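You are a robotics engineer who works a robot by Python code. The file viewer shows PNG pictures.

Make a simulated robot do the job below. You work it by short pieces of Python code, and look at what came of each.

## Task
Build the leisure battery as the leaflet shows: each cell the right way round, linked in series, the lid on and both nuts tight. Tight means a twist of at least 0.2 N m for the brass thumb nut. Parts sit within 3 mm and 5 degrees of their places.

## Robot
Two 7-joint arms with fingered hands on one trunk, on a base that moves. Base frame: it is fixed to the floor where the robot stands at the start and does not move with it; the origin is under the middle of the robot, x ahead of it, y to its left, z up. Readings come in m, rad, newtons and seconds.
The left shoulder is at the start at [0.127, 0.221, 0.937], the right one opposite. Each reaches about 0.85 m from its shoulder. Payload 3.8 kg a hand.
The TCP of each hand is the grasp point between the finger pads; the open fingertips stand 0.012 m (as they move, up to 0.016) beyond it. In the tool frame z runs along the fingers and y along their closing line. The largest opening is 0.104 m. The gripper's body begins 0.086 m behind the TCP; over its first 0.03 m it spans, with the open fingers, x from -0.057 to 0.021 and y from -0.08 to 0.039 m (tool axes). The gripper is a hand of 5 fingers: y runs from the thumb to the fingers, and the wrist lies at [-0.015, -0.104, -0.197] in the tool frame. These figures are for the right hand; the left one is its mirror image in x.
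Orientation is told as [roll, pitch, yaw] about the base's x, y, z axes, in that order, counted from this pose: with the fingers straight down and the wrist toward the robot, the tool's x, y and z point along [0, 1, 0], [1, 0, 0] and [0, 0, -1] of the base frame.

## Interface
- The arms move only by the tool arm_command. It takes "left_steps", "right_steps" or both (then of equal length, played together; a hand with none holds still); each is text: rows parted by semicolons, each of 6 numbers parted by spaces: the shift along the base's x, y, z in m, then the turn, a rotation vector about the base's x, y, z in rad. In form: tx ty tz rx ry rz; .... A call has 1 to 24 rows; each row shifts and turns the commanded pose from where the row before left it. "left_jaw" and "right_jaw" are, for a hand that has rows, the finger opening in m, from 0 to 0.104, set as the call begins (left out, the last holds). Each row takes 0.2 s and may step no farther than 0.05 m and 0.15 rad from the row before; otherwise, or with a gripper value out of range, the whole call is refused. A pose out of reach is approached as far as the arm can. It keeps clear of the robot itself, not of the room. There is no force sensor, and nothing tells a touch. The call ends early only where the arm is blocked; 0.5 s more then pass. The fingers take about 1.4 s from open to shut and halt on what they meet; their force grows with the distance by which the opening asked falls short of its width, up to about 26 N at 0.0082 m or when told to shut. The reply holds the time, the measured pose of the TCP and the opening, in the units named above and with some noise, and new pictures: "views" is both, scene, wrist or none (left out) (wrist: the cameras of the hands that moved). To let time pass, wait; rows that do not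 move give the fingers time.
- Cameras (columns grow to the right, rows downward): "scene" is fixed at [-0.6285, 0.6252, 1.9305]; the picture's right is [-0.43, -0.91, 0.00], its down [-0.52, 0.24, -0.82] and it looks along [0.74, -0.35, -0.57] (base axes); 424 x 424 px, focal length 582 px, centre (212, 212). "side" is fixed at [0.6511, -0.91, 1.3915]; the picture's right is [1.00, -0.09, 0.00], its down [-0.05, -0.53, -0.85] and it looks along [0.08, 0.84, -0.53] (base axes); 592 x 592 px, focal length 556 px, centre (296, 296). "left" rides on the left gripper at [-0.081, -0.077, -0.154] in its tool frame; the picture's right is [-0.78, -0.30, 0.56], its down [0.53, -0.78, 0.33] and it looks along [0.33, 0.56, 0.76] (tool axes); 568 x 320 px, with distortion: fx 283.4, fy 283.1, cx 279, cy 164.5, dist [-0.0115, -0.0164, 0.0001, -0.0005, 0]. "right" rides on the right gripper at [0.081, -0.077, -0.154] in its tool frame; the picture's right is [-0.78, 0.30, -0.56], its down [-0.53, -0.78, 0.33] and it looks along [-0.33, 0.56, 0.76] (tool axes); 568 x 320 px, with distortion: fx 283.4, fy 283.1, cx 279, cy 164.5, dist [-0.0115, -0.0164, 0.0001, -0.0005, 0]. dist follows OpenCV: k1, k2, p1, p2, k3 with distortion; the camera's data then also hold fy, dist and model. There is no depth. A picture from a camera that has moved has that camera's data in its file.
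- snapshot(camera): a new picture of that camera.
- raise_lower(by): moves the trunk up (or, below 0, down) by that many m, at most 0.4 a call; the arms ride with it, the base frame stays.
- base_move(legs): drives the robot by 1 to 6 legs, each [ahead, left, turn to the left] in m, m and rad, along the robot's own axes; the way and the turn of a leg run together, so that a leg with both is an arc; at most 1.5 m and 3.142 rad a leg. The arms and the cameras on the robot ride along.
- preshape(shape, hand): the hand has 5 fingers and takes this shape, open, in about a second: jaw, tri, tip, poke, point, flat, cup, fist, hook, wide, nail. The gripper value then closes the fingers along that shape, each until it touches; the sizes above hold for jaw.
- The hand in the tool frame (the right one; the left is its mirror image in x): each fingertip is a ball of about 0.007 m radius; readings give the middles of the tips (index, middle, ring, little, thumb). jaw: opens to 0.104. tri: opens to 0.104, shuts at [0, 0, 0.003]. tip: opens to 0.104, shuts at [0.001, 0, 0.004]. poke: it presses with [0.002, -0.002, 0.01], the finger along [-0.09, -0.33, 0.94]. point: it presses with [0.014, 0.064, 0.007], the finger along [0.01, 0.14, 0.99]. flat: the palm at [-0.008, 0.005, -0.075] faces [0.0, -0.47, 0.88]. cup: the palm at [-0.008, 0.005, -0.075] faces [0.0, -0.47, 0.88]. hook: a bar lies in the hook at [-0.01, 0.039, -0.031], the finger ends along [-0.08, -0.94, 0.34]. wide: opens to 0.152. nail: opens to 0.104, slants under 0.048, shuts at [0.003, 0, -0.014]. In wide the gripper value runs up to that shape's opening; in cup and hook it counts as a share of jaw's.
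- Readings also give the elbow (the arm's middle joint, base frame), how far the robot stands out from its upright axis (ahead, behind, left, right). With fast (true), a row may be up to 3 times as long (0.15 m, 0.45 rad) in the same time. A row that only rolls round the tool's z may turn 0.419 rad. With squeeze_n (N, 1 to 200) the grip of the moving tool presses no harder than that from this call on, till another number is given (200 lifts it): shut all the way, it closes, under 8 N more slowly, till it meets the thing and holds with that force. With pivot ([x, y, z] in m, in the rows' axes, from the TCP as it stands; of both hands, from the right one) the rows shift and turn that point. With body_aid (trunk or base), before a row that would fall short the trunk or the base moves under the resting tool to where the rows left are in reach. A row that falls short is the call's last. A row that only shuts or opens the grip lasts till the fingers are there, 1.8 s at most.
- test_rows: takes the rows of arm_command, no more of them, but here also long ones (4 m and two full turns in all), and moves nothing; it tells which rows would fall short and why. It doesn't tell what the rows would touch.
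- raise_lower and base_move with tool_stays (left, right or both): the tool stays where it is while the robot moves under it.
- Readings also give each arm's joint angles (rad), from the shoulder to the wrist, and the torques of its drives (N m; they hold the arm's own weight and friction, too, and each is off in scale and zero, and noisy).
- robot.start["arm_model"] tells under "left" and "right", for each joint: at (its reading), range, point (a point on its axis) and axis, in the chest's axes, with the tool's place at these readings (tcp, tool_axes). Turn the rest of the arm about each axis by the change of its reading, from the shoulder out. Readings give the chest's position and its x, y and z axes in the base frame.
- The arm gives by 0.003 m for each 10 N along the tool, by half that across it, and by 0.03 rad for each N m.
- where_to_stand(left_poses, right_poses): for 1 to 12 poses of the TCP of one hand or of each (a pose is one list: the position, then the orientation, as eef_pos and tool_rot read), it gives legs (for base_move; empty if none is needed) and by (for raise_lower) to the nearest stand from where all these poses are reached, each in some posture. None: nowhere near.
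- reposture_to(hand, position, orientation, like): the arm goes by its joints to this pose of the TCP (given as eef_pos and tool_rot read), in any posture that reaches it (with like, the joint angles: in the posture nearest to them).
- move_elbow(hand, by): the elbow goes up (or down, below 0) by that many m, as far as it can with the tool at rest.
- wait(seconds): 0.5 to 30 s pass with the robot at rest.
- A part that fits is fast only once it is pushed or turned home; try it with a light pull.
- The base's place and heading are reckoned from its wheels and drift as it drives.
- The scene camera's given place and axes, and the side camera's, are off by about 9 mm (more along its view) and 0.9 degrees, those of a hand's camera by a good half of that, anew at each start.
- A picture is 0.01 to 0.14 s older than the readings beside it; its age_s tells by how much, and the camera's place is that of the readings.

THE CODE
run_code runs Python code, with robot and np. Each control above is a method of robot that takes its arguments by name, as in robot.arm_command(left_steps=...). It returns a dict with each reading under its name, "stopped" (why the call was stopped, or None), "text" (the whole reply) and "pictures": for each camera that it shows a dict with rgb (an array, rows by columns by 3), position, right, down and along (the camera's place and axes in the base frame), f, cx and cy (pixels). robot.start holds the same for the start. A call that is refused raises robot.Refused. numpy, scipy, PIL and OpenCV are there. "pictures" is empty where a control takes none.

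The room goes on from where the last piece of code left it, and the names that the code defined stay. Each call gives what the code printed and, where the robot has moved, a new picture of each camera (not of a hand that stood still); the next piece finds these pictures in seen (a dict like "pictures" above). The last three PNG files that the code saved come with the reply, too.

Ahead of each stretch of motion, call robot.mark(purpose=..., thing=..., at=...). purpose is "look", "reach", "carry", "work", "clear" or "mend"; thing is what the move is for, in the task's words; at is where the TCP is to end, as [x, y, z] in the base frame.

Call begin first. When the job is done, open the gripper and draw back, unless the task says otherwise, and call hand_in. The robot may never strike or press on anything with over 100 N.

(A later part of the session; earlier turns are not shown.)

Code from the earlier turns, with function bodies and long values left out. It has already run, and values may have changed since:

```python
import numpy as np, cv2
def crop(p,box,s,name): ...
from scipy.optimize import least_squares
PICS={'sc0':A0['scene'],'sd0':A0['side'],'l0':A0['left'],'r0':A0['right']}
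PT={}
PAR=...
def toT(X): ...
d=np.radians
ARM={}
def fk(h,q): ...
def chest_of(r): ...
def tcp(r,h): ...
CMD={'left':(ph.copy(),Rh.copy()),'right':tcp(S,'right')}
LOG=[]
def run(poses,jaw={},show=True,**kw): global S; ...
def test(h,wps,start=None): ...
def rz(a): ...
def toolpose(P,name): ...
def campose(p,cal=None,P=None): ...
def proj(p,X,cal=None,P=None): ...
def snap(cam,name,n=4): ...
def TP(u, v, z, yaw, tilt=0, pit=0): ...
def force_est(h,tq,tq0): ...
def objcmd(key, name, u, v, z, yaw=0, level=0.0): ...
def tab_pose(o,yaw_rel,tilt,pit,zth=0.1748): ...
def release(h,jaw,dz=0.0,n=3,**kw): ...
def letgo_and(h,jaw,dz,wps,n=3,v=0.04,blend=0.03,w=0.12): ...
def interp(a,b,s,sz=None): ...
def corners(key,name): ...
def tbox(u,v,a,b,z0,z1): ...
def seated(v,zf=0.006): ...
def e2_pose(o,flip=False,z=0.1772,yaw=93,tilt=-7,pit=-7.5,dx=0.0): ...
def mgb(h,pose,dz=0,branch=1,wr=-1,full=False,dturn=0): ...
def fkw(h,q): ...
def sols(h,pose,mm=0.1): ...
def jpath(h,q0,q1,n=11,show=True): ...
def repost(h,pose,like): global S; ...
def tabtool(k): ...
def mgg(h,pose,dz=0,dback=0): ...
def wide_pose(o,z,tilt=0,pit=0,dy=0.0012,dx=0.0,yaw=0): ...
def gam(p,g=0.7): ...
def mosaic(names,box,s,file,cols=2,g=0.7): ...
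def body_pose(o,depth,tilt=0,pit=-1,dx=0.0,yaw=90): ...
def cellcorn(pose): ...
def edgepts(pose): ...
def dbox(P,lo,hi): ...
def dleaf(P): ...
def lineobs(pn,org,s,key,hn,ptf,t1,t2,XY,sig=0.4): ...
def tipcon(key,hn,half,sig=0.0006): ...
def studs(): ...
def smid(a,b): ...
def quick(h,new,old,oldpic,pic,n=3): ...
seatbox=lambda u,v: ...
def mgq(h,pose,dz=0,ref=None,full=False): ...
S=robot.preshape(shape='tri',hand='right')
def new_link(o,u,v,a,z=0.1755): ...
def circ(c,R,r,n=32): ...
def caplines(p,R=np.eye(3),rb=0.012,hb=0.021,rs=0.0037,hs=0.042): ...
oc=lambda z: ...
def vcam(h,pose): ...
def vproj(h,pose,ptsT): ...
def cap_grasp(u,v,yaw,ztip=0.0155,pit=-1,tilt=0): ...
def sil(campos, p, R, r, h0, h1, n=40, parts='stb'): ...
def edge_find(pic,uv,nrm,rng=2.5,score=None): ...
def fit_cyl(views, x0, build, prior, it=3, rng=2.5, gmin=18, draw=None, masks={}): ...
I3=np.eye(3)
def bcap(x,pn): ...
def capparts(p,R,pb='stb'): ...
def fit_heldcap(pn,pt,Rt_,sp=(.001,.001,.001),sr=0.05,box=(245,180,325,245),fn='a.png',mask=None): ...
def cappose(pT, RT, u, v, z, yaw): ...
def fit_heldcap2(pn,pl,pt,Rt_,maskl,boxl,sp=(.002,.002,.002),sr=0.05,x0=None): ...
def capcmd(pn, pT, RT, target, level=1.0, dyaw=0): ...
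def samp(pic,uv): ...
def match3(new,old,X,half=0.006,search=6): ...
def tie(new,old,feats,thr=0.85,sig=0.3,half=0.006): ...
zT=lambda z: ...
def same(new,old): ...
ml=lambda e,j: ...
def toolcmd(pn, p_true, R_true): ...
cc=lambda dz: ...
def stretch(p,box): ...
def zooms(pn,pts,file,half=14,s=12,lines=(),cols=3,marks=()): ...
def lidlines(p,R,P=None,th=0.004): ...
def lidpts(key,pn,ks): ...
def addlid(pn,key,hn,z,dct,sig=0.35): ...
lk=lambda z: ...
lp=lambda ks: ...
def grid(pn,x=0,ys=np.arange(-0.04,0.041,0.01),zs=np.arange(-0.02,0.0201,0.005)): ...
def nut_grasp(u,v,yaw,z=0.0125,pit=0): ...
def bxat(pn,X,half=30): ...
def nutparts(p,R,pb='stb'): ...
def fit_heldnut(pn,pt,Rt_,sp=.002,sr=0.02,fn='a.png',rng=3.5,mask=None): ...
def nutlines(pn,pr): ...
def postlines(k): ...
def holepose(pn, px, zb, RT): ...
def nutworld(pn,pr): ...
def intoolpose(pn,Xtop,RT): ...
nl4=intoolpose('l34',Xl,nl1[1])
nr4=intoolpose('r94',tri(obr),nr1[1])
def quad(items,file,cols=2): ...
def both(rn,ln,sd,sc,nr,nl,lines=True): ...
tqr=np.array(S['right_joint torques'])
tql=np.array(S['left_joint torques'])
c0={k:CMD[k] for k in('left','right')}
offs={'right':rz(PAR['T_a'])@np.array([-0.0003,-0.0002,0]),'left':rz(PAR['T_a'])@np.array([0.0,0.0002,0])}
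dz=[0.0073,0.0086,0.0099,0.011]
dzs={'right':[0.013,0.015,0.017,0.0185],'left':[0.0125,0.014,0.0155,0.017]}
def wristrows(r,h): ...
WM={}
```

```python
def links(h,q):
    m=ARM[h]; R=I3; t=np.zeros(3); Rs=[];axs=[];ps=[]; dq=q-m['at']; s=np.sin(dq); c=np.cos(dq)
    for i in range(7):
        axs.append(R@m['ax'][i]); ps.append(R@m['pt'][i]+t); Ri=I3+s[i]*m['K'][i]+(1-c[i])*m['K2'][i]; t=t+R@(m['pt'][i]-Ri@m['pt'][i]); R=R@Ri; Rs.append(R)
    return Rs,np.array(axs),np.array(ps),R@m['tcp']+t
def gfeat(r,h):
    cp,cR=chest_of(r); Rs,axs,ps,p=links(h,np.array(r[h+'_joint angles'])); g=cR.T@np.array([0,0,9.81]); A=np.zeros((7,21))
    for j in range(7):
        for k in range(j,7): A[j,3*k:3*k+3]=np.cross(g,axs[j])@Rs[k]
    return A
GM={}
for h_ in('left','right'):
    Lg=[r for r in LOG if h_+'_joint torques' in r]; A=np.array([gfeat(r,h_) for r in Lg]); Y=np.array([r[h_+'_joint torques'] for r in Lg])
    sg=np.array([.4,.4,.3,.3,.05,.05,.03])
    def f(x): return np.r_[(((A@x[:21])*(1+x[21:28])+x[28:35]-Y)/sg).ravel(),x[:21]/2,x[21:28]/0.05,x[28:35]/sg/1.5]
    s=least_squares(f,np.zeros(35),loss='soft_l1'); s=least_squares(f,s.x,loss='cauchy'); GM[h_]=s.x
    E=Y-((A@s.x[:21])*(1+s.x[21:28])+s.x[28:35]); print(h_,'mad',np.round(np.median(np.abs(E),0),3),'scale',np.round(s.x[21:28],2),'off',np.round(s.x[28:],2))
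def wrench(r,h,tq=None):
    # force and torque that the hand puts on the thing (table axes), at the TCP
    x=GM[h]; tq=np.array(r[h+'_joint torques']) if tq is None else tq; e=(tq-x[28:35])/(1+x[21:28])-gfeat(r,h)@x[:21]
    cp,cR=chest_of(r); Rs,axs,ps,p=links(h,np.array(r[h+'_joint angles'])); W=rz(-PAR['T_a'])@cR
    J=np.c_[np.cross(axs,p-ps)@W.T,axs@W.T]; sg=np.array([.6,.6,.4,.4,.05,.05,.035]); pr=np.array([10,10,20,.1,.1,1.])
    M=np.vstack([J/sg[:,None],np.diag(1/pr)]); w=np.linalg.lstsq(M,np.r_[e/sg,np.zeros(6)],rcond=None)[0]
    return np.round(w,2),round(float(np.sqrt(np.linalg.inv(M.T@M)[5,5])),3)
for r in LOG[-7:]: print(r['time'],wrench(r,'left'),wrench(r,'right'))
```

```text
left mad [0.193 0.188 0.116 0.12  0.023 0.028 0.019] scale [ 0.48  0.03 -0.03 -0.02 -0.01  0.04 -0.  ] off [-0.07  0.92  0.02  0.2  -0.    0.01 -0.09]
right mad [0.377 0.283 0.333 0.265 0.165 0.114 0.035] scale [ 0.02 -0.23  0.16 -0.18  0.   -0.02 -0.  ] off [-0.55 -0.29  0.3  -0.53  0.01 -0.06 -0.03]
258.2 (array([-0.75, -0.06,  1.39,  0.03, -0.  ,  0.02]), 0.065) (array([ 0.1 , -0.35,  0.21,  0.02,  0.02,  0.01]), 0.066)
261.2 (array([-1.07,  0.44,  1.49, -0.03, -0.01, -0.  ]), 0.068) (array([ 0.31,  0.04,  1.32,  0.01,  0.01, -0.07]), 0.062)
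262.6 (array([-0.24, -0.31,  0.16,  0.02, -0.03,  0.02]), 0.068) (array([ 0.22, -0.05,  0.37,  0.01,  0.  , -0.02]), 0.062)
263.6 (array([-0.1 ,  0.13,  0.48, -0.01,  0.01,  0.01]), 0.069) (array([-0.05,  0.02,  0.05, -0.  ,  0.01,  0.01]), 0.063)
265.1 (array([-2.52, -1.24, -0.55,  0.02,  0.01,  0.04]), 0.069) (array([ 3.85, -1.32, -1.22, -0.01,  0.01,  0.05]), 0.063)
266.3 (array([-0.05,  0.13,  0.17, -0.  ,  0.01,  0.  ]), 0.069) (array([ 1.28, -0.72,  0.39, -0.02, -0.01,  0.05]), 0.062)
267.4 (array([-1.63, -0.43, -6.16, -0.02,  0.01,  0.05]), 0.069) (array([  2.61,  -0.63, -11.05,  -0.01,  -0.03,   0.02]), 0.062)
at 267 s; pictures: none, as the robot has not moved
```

```python
for h_ in('left','right'):
    Lg=[r for r in LOG if h_+'_joint torques' in r]; A=np.array([gfeat(r,h_) for r in Lg]); Y=np.array([r[h_+'_joint torques'] for r in Lg])
    sg=np.array([.4,.4,.3,.3,.05,.05,.03])
    def f(x): return np.r_[(((A@x[:21])*(1+x[21:28])+x[28:35]-Y)/sg).ravel(),x[:21]/5,x[21:28]/0.05,x[28:35]/sg/1.5]
    lo=np.full(35,-np.inf); hi=-lo.copy(); lo[21:28]=-0.07; hi[21:28]=0.07
    x0=GM[h_].copy(); x0[21:28]=0
    s=least_squares(f,x0,loss='soft_l1',bounds=(lo,hi)); s=least_squares(f,s.x,loss='cauchy',bounds=(lo,hi)); GM[h_]=s.x
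for r in LOG[-4:]: print(r['time'],wrench(r,'left'),wrench(r,'right'))
PIV={'left':np.array([0.0027,0.002,0.008]),'right':np.array([-0.0035,0.0003,0.008])}
def turn(h,deg,dz=0.0,step=0.14,start=None,dxy=(0,0)):
    p,R=CMD[h] if start is None else start; c=p+R@PIV[h]; a=d(deg); n=max(2,int(np.ceil(abs(a)/step))+1)
    w=np.ones(n); w[0]=w[-1]=0.5; s=np.cumsum(w)/w.sum(); o=np.r_[dxy,dz]
    return [(c+rz(a*t)@(p-c)+o*t,rz(a*t)@R) for t in s]
def hyaw(h): return np.degrees(np.arctan2(*(rz(-PAR['T_a'])@tcp(S,h)[1][:,1])[[1,0]]))
Pt={k:turn(k,-60,-0.0003) for k in('left','right')}
for k in Pt: test(k,Pt[k])
robot.mark(purpose='work',thing='brass thumb nuts: screw down clockwise',at=list(map(float,Pt['right'][-1][0])))
run(Pt,squeeze_n=18)
print(wrench(S,'left'),wrench(S,'right'),hyaw('left'),hyaw('right'))
snap('right','r99',5); snap('left','l39',5); snap('side','sd99',6); snap('scene','sc99',8)
print(S['right_fingertips'],S['left_fingertips'])
both('r99','l39','sd99','sc99',nr4,nl4)
print(toT(nutworld('r99',nr4)),toT(nutworld('l39',nl4)))
```

```text
263.6 (array([-0.08,  0.15,  0.51, -0.02,  0.02,  0.01]), 0.069) (array([-0.03, -0.01,  0.13,  0.01,  0.01, -0.  ]), 0.063)
265.1 (array([-2.49, -1.25, -0.67,  0.02,  0.01,  0.04]), 0.069) (array([ 3.71, -1.28, -1.18, -0.01,  0.  ,  0.05]), 0.063)
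266.3 (array([-0.03,  0.15,  0.19, -0.01,  0.01,  0.  ]), 0.069) (array([ 1.26, -0.73,  0.48, -0.01, -0.01,  0.04]), 0.062)
267.4 (array([-1.32, -0.36, -6.97, -0.02, -0.  ,  0.05]), 0.069) (array([  2.51,  -0.58, -11.04,   0.  ,  -0.03,   0.  ]), 0.062)
every row is in reach
left fingertips at the last pose, as now bent (base frame): [[0.578, 0.134, 0.998], [0.583, 0.152, 0.998], [0.562, 0.171, 1.066], [0.562, 0.183, 1.071], [0.548, 0.147, 0.998]]
every row is in reach
right fingertips at the last pose, as now bent (base frame): [[0.633, -0.066, 0.993], [0.637, -0.048, 0.994], [0.663, -0.043, 1.063], [0.669, -0.033, 1.067], [0.664, -0.072, 0.994]]
left t 269.9 err mm [-0.7 -1.4  2. ] rot [-0.002 -0.003  0.004] w 0.0191 q [1.735, 0.78, -1.677, 2.187, 1.089, -1.023, 0.892] elb [0.2255, 0.4089, 1.2249] tq [17.16, 0.5, 4.86, 1.07, 0.1, 0.22, -0.15]
right t 269.9 err mm [-1.4  1.8  4.5] rot [-0.    -0.002  0.001] w 0.0189 q [1.916, 1.1, -1.922, 1.785, 2.334, -1.449, -1.635] elb [0.6057, -0.3849, 1.2384] tq [10.04, -1.33, 7.34, -1.26, -0.11, 0.37, -0.12]
(array([-3.77,  1.59, -0.82,  0.02, -0.  , -0.03]), 0.068) (array([ 1.78, -0.57, -8.36, -0.  , -0.02, -0.04]), 0.066) -29.677270180024234 135.10539169960052
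[[0.0076, 0.0124, 0.0038], [-0.0102, 0.0171, 0.0026], [-0.0254, -0.0029, -0.0659], [-0.0378, -0.0057, -0.07], [-0.0008, -0.0179, 0.0034]] [[-0.008, 0.014, 0.0026], [0.0091, 0.0181, 0.0036], [0.0252, -0.0041, -0.0653], [0.0376, -0.0063, -0.0702], [0.0001, -0.016, 0.0025]]
[-0.0015 -0.1126  0.2065] [-0.0012  0.1106  0.2068]
at 270 s; pictures: scene, right, left, side, a.png, b.png
```

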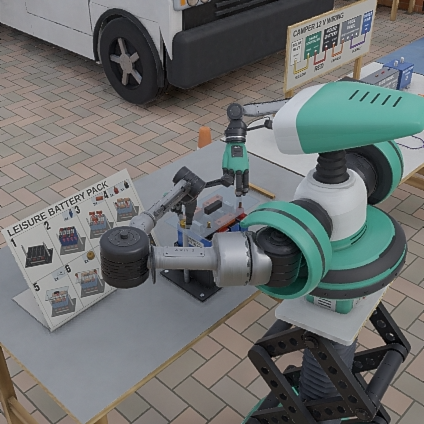

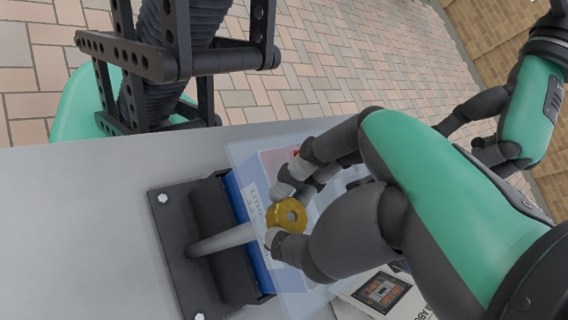

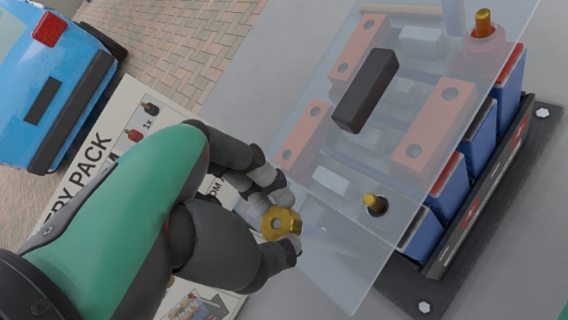

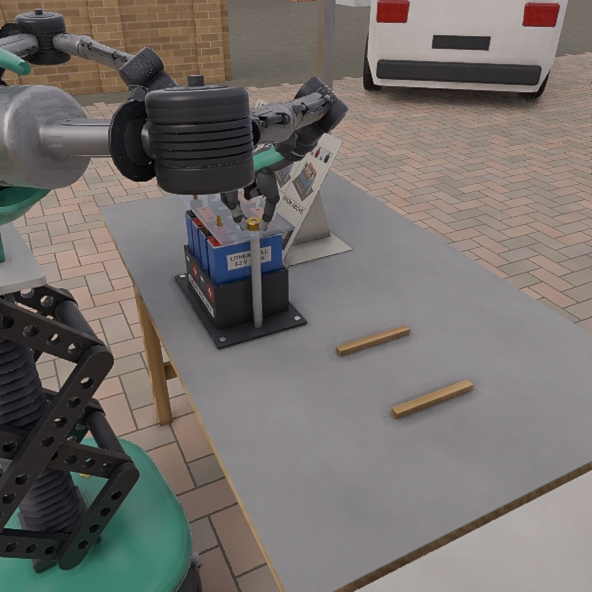

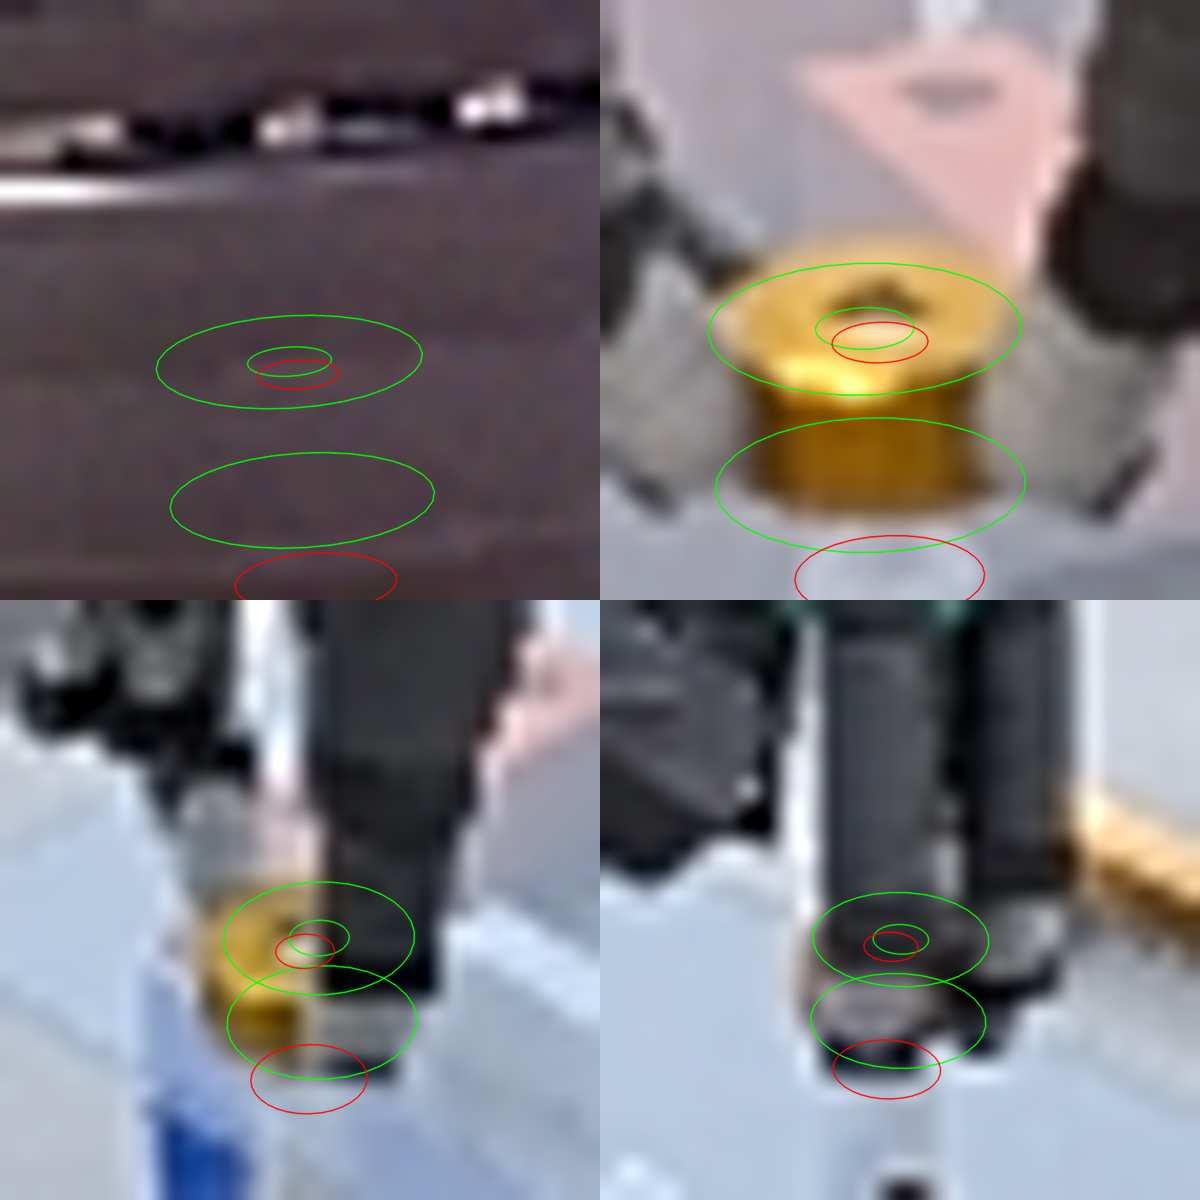

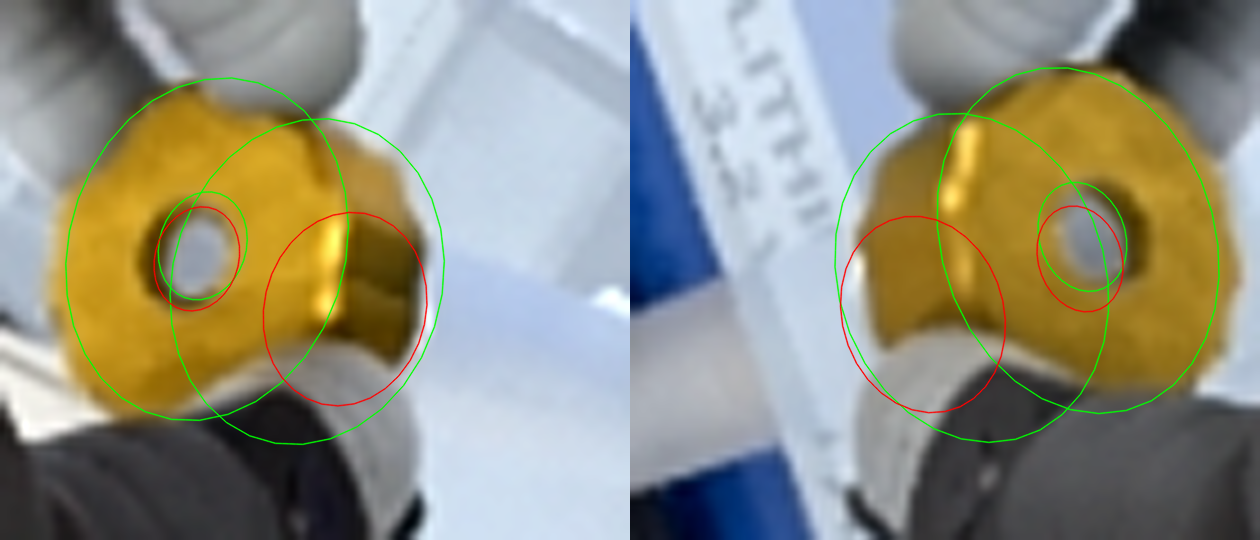

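```python
crop(gam(PICS['sd99'],0.7),(195,180,295,260),11,'a.png')
Ta=rz(PAR['T_a'])
Pt={'left':turn('left',-150,-0.002,dxy=(Ta@[0.0007,0,0])[:2]),'right':turn('right',-85,0.0,step=0.085)}
for k in Pt: print(len(Pt[k])); test(k,Pt[k])
print(S["left joints allow a turn about the tool's z of"] if "left joints allow a turn about the tool's z of" in S else None, [ (k,v) for k,v in S.items() if 'allow' in k])
```

```text
20
every row is in reach
left fingertips at the last pose, as now bent (base frame): [[0.552, 0.153, 0.997], [0.555, 0.135, 0.997], [0.582, 0.129, 1.064], [0.589, 0.119, 1.069], [0.583, 0.157, 0.996]]
19
every row is in reach
right fingertips at the last pose, as now bent (base frame): [[0.642, -0.046, 0.993], [0.661, -0.047, 0.994], [0.668, -0.073, 1.063], [0.679, -0.078, 1.067], [0.641, -0.078, 0.994]]
[3.491, -2.269] [("left joints allow a turn about the tool's z of", [3.491, -2.269]), ("right joints allow a turn about the tool's z of", [4.014, -1.92])]
at 270 s; pictures: scene, side, a.png
```

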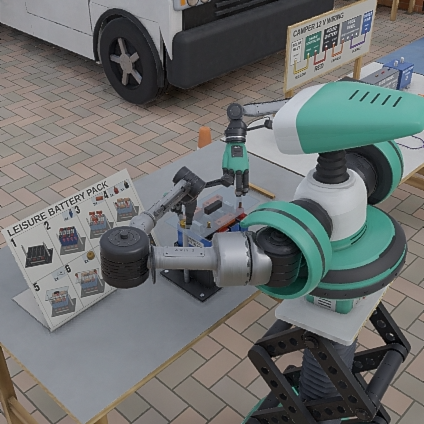

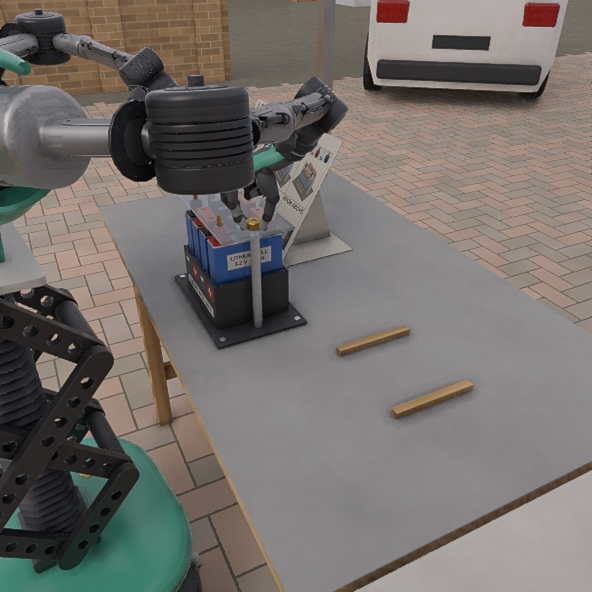

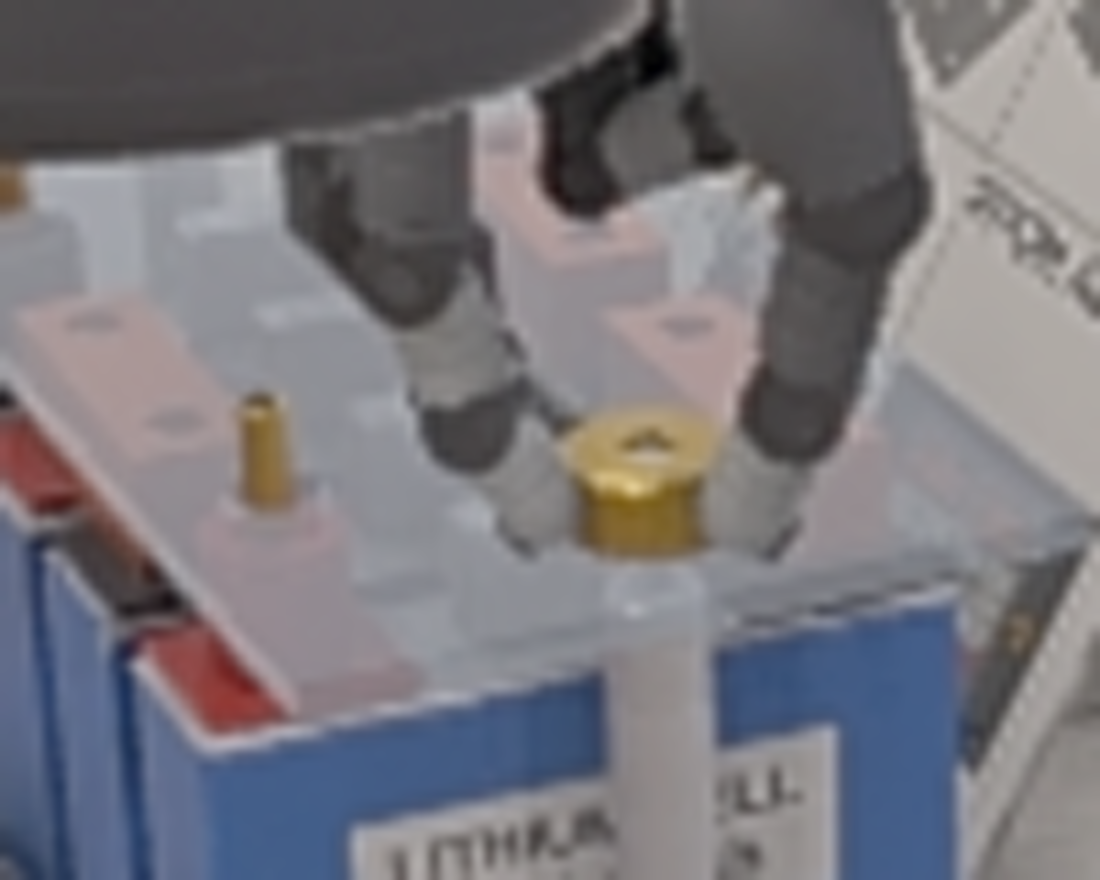

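```python
Pt={'left':turn('left',-150,-0.002,dxy=(Ta@[0.0007,0,0])[:2]),'right':turn('right',-90,0.0,step=0.085)}
run(Pt)
def state(i,j):
    print('wrench L',wrench(S,'left')[0],'R',wrench(S,'right')[0],'yaw',round(hyaw('left')),round(hyaw('right')))
    snap('right','r%d'%i,4); snap('left','l%d'%j,4); snap('side','sd%d'%i,5); snap('scene','sc%d'%i,6)
    print([S['right_fingertips'][k] for k in(0,1,4)],[S['left_fingertips'][k] for k in(0,1,4)])
    print('TCP R',toT(toolpose(PAR,'r%d'%i)[0]),'L',toT(toolpose(PAR,'l%d'%j)[0]))
    def ring(k,z): return [(circ(PT['p'+k]+[0,0,z-0.219],I3,0.013),(0,255,0))]
    LL=ring('L',0.2018)+postlines('L')[1:]; LR=ring('R',0.2018)+postlines('R')[1:]
    quad([('sd%d'%i,(195,165,225,195),20,LL),('sd%d'%i,(240,210,270,240),20,LR),('sc%d'%i,(170,208,200,238),20,LL),('sc%d'%i,(225,176,255,206),20,LR)],'a.png')
    quad([('l%d'%j,(245,190,315,255),9,[]),('r%d'%i,(250,185,320,250),9,[])],'b.png')
state(100,40)
```

```text
left t 274.4 err mm [-1.4  3.3  2.6] rot [-0.003 -0.001  0.008] w 0.018 q [1.698, 0.159, -1.672, 1.143, 2.166, -1.943, -2.224] elb [0.3665, 0.2918, 1.2179] tq [22.6, 0.01, 4.31, 0.21, 0.31, 1.03, -0.23]
right t 274.4 err mm [-2.2  1.8  3.5] rot [ 0.001 -0.003 -0.003] w 0.0184 q [1.943, 1.541, -1.906, 2.396, 1.363, -0.887, 0.29] elb [0.5281, -0.481, 1.2078] tq [4.4, -1.61, 6.48, -1.27, -0.87, -0.29, -0.16]
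wrench L [ 3.37 -3.8  -4.9   0.05 -0.05  0.04] R [  3.23  -1.94 -10.39  -0.06  -0.08  -0.16] yaw -180 45
[[0.0085, 0.013, 0.0038], [-0.0098, 0.0187, 0.0033], [0.0003, -0.0173, 0.0012]] [[-0.0089, 0.0132, 0.003], [0.0088, 0.018, 0.0047], [0.0013, -0.0155, 0.0031]]
TCP R [-0.0044 -0.1091  0.2201] L [0.0008 0.1166 0.2217]
at 274 s; pictures: scene, right, left, side, a.png, b.png
```

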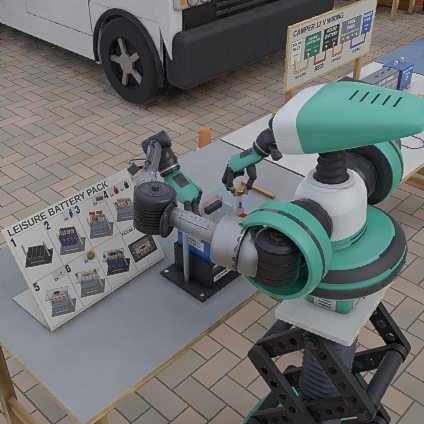

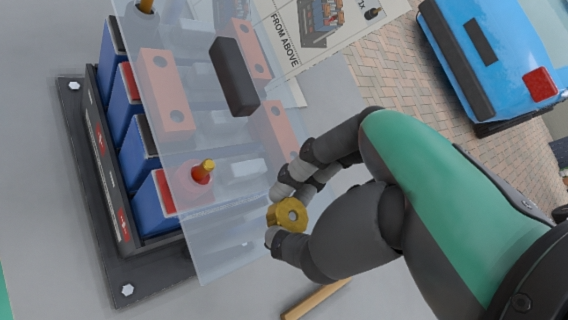

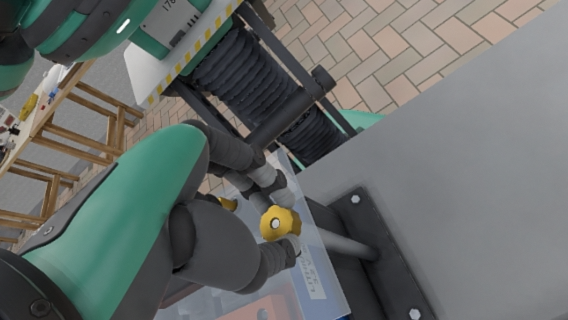

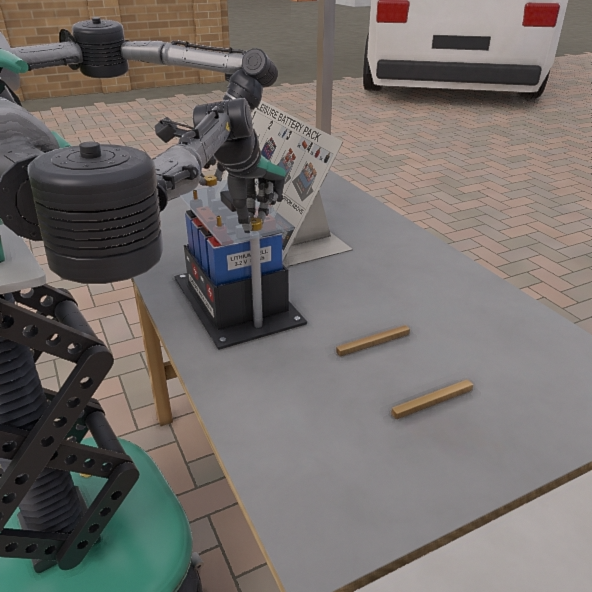

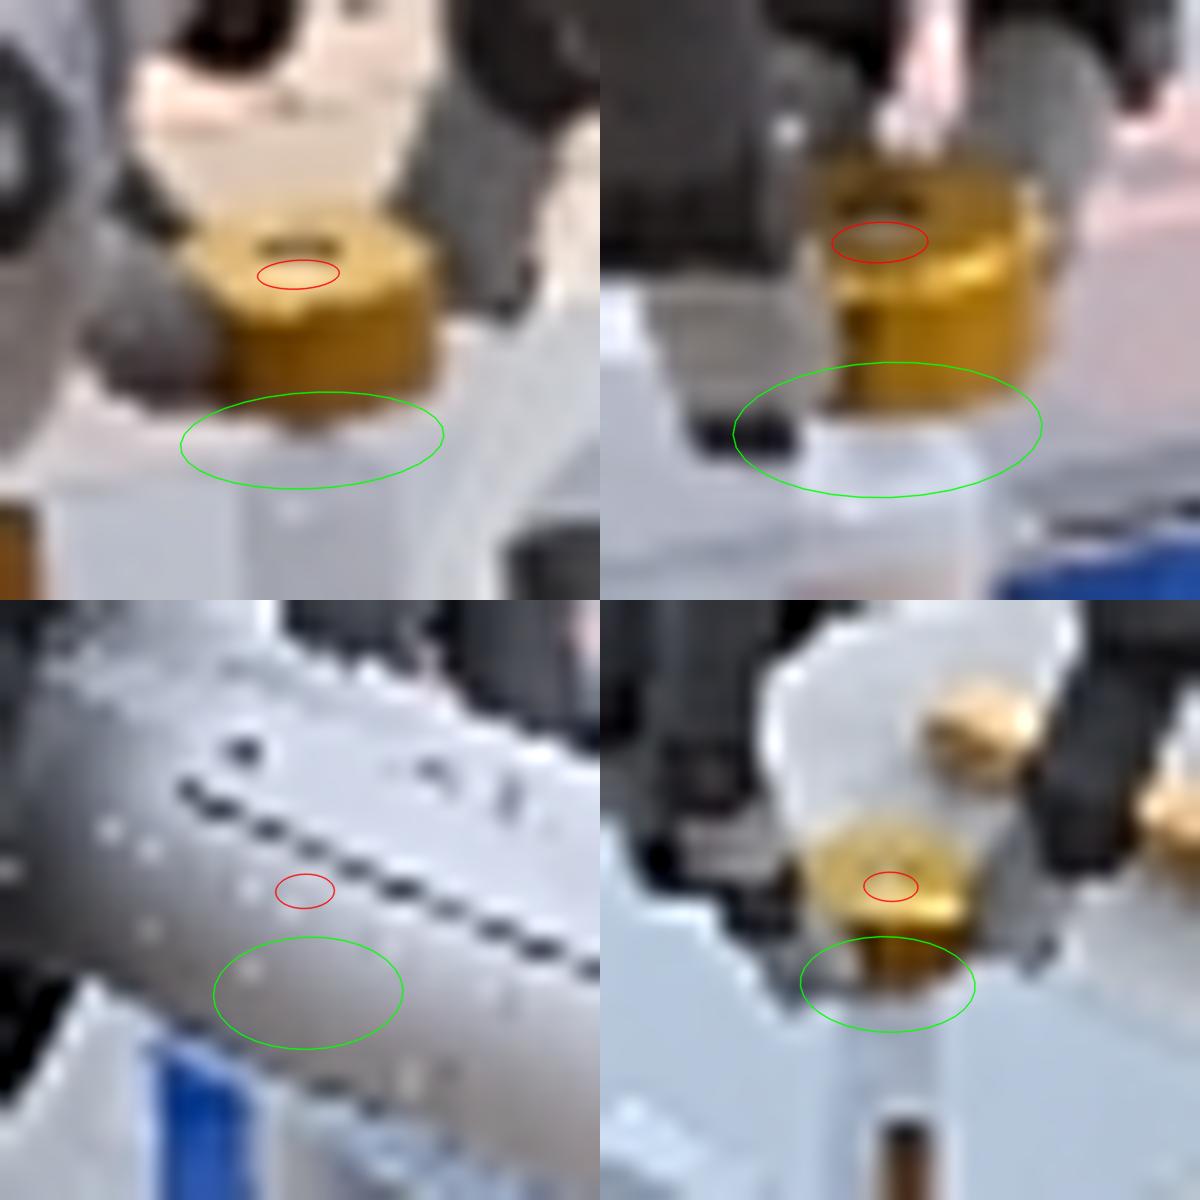

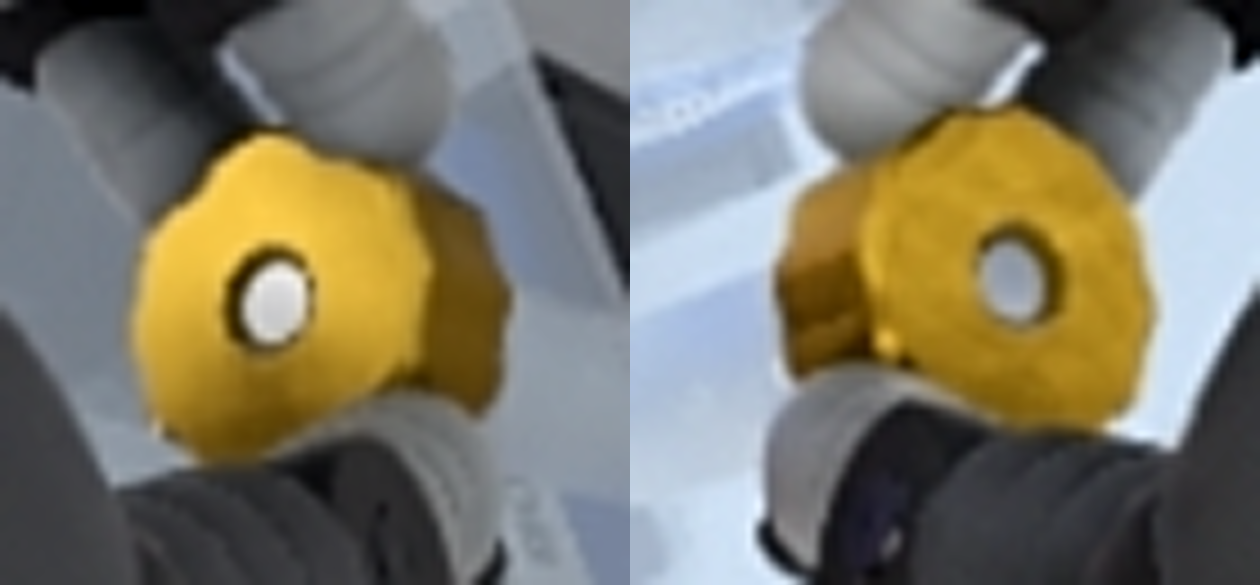

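```python
def nutbottom(pn,k):
    # height of the nut's lower front edge in the side picture, from the brass colour
    P=PICS[pn]; o=campose(P)[1]; c=PT['p'+k]; dv=(o-c)*[1,1,0]; dv/=np.linalg.norm(dv); sv=np.cross([0,0,1],dv)
    zs=np.arange(0.195,0.2175,0.0001); out=[]
    for a in np.radians(np.arange(-5,26,5)):
        X=np.array([[*(c+0.0125*(np.cos(a)*dv+np.sin(a)*sv))[:2],zT(z)] for z in zs]); v=samp(P,proj(P,X)); y=v[:,2]
        hi=np.median(y[(zs>0.200)&(zs<0.203)]); lo=np.min(y[zs>0.203]); i=np.argmax((y<(hi+lo)/2)&(zs>0.2005)); out.append(zs[i])
    return round(float(np.median(out)),4)
for pn in('sd97','sd98','sd99','sd100'): print(pn,nutbottom(pn,'L'),nutbottom(pn,'R'))
quad([(pn,(262,208,292,238),13,[]) for pn in('l38','l39','l40')]+[(pn,(276,200,306,230),13,[]) for pn in('r98','r99','r100')],'a.png',cols=3)
```

```text
sd97 0.2108 0.2092
sd98 0.2086 0.2079
sd99 0.2006 0.2089
sd100 0.2084 0.2088
at 274 s; pictures: a.png
```

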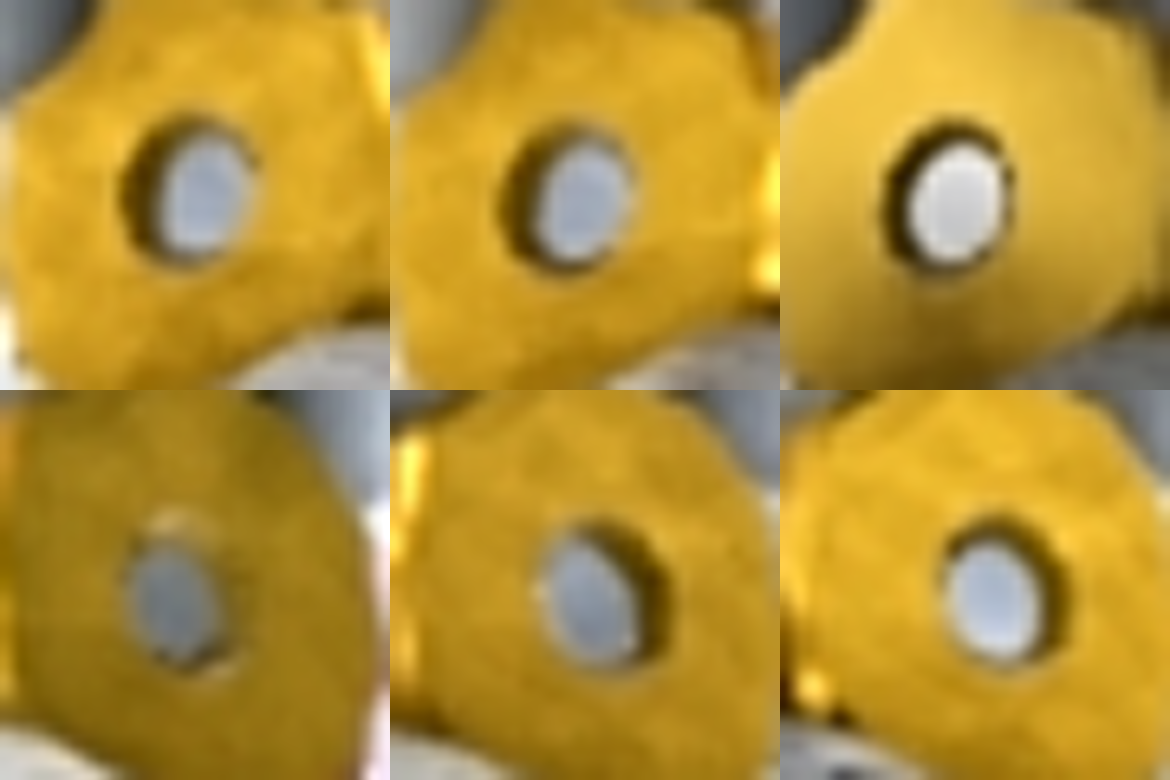

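```python
hd=S['robot x, y, heading'][2]; fw=np.array([np.cos(hd),np.sin(hd),0]); lf=np.array([-np.sin(hd),np.cos(hd),0])
print(S['trunk travel left (down, up)'],S['chest position'],S['stands out'])
for back,left,dz in[(0,0,0),(0,0,0.1),(0,0,0.16),(0.05,0,0),(0.08,0,0),(0.05,0,0.08),(0.08,0,0.08)]:
    sh=back*fw-left*lf
    f=lambda h,v,y:(lambda P:mgq(h,(P[0]+sh,P[1]),dz))(TP(0,v,0.218,y))
    print((back,left,dz)); print('  R',{y:f('right',-0.112,y) for y in range(-90,226,20)}); print('  L',{y:f('left',0.112,y) for y in range(-220,101,20)})
```

```text
[-0.282, 0.175] [0.1977, -0.0782, 1.2094] [0.593, 0.369, 0.342, 0.578]
(0, 0, 0)
  R {-90: 0.13, -70: 0.3, -50: 0.2, -30: 0.09, -10: 0.03, 10: 0.02, 30: 0.07, 50: 0.18, 70: 0.31, 90: 0.45, 110: 0.59, 130: 0.58, 150: 0.48, 170: 0.37, 190: 0.3, 210: 0.25}
  L {-220: 0.11, -200: 0.24, -180: 0.27, -160: 0.36, -140: 0.49, -120: 0.65, -100: 0.81, -80: 0.66, -60: 0.51, -40: 0.4, -20: 0.34, 0: 0.35, 20: 0.41, 40: 0.52, 60: 0.45, 80: 0.35, 100: 0.22}
(0, 0, 0.1)
  R {-90: 0.03, -70: 0.23, -50: 0.27, -30: 0.17, -10: 0.11, 10: 0.1, 30: 0.15, 50: 0.25, 70: 0.38, 90: 0.52, 110: 0.66, 130: 0.71, 150: 0.58, 170: 0.47, 190: 0.41, 210: 0.33}
  L {-220: 0.13, -200: 0.3, -180: 0.39, -160: 0.47, -140: 0.61, -120: 0.76, -100: 0.89, -80: 0.72, -60: 0.58, -40: 0.47, -20: 0.41, 0: 0.41, 20: 0.48, 40: 0.5, 60: 0.42, 80: 0.25, 100: 0.14}
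(0, 0, 0.16)
  R {-90: 0.06, -70: 0.23, -50: 0.37, -30: 0.27, -10: 0.21, 10: 0.21, 30: 0.26, 50: 0.35, 70: 0.47, 90: 0.61, 110: 0.74, 130: 0.78, 150: 0.65, 170: 0.54, 190: 0.44, 210: 0.34}
  L {-220: 0.11, -200: 0.29, -180: 0.4, -160: 0.52, -140: 0.66, -120: 0.81, -100: 0.98, -80: 0.81, -60: 0.66, -40: 0.56, -20: 0.5, 0: 0.51, 20: 0.57, 40: 0.49, 60: 0.41, 80: 0.24, 100: 0.1}
(0.05, 0, 0)
  R {-90: 0.22, -70: 0.31, -50: 0.36, -30: 0.27, -10: 0.21, 10: 0.2, 30: 0.26, 50: 0.36, 70: 0.5, 90: 0.66, 110: 0.67, 130: 0.53, 150: 0.42, 170: 0.31, 190: 0.24, 210: 0.18}
  L {-220: -0.02, -200: 0.09, -180: 0.16, -160: 0.26, -140: 0.4, -120: 0.58, -100: 0.75, -80: 0.88, -60: 0.72, -40: 0.6, -20: 0.53, 0: 0.52, 20: 0.58, 40: 0.52, 60: 0.47, 80: 0.36, 100: 0.28}
(0.08, 0, 0)
  R {-90: 0.29, -70: 0.32, -50: 0.38, -30: 0.38, -10: 0.32, 10: 0.31, 30: 0.37, 50: 0.48, 70: 0.63, 90: 0.79, 110: 0.64, 130: 0.51, 150: 0.38, 170: 0.27, 190: 0.21, 210: 0.12}
  L {-220: 0.05, -200: -0.11, -180: -9, -160: 0.12, -140: 0.33, -120: 0.52, -100: 0.73, -80: 0.91, -60: 0.85, -40: 0.72, -20: 0.64, 0: 0.63, 20: 0.65, 40: 0.55, 60: 0.47, 80: 0.34, 100: 0.24}
(0.05, 0, 0.08)
  R {-90: 0.15, -70: 0.34, -50: 0.41, -30: 0.32, -10: 0.25, 10: 0.25, 30: 0.3, 50: 0.41, 70: 0.55, 90: 0.7, 110: 0.77, 130: 0.62, 150: 0.51, 170: 0.4, 190: 0.33, 210: 0.22}
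  L {-220: -0.04, -200: 0.13, -180: 0.23, -160: 0.34, -140: 0.49, -120: 0.65, -100: 0.83, -80: 0.93, -60: 0.76, -40: 0.64, -20: 0.57, 0: 0.56, 20: 0.62, 40: 0.51, 60: 0.46, 80: 0.37, 100: 0.24}
(0.08, 0, 0.08)
  R {-90: 0.22, -70: 0.36, -50: 0.44, -30: 0.43, -10: 0.36, 10: 0.36, 30: 0.42, 50: 0.52, 70: 0.67, 90: 0.83, 110: 0.74, 130: 0.59, 150: 0.48, 170: 0.36, 190: 0.29, 210: 0.16}
  L {-220: 0.05, -200: -9, -180: -9, -160: 0.16, -140: 0.41, -120: 0.6, -100: 0.8, -80: 0.95, -60: 0.9, -40: 0.76, -20: 0.69, 0: 0.68, 20: 0.66, 40: 0.55, 60: 0.46, 80: 0.35, 100: 0.25}
at 274 s; pictures: none, as the robot has not moved
```

```python
AX={'left':[-0.0014,0.111],'right':[-0.0015,-0.1139]}
def npose(h,yaw,z): return TP(AX[h][0],AX[h][1],z,yaw)
YAW={'left':-180.,'right':45.}; ZN={'left':0.2195,'right':0.2185}
robot.mark(purpose='work',thing='brass thumb nuts: open to grip anew',at=list(map(float,npose('right',45,0.2185)[0])))
run({k:[CMD[k],interp(CMD[k],npose(k,YAW[k],ZN[k]),0.5) if False else npose(k,YAW[k],ZN[k])] for k in YAW},{'left':0.04,'right':0.04})
before={k:tcp(S,k) for k in YAW}
S=robot.raise_lower(by=0.14,tool_stays='both'); LOG.append(S); print(S['stopped'],S['time'],S['chest position'],S['trunk travel left (down, up)'])
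for k in YAW: print(k,np.round(1000*(tcp(S,k)[0]-before[k][0]),1),np.round(1000*(tcp(S,k)[0]-CMD[k][0]),1),S[k+'_joint angles'])
state(101,41)
```

```text
left t 276.6 err mm [0.5 0.2 1.3] rot [-0.002  0.     0.006] w 0.0402 q [1.698, 0.169, -1.67, 1.183, 2.155, -1.915, -2.206] elb [0.3649, 0.2991, 1.2165] tq [24.96, 1.3, 4.91, 0.21, 0.61, -0.59, -0.07]
right t 276.6 err mm [ 0.3  1.4 -0.4] rot [ 0.001 -0.001 -0.002] w 0.043 q [1.944, 1.524, -1.902, 2.379, 1.379, -0.908, 0.284] elb [0.5288, -0.4776, 1.2097] tq [7.06, -1.81, 9.03, -0.5, -0.14, 0.77, 0.02]
None 279.4 [0.181, -0.0897, 1.352] [-0.422, 0.035]
left [-0.8 -0.4 -2.5] [-0.3 -0.2 -1.2] [1.405, 0.012, -1.833, 0.852, 2.028, -1.766, -2.457]
right [-0.6 -0.1 -1.6] [-0.3  1.3 -2. ] [1.709, 1.304, -2.229, 2.159, 0.942, -0.517, 0.527]
wrench L [ 0.86  0.51  2.75 -0.   -0.01  0.05] R [-2.33 -1.8   2.46  0.03  0.04  0.1 ] yaw -180 45
[[0.0093, 0.0266, 0.0038], [-0.0091, 0.027, 0.0028], [0.0, -0.0288, 0.0025]] [[-0.009, 0.0269, 0.0035], [0.0092, 0.0268, 0.0041], [0.0004, -0.0278, 0.0028]]
TCP R [-0.0012 -0.1127  0.2175] L [-0.0015  0.1111  0.2183]
at 279 s; pictures: scene, right, left, side, a.png, b.png
```

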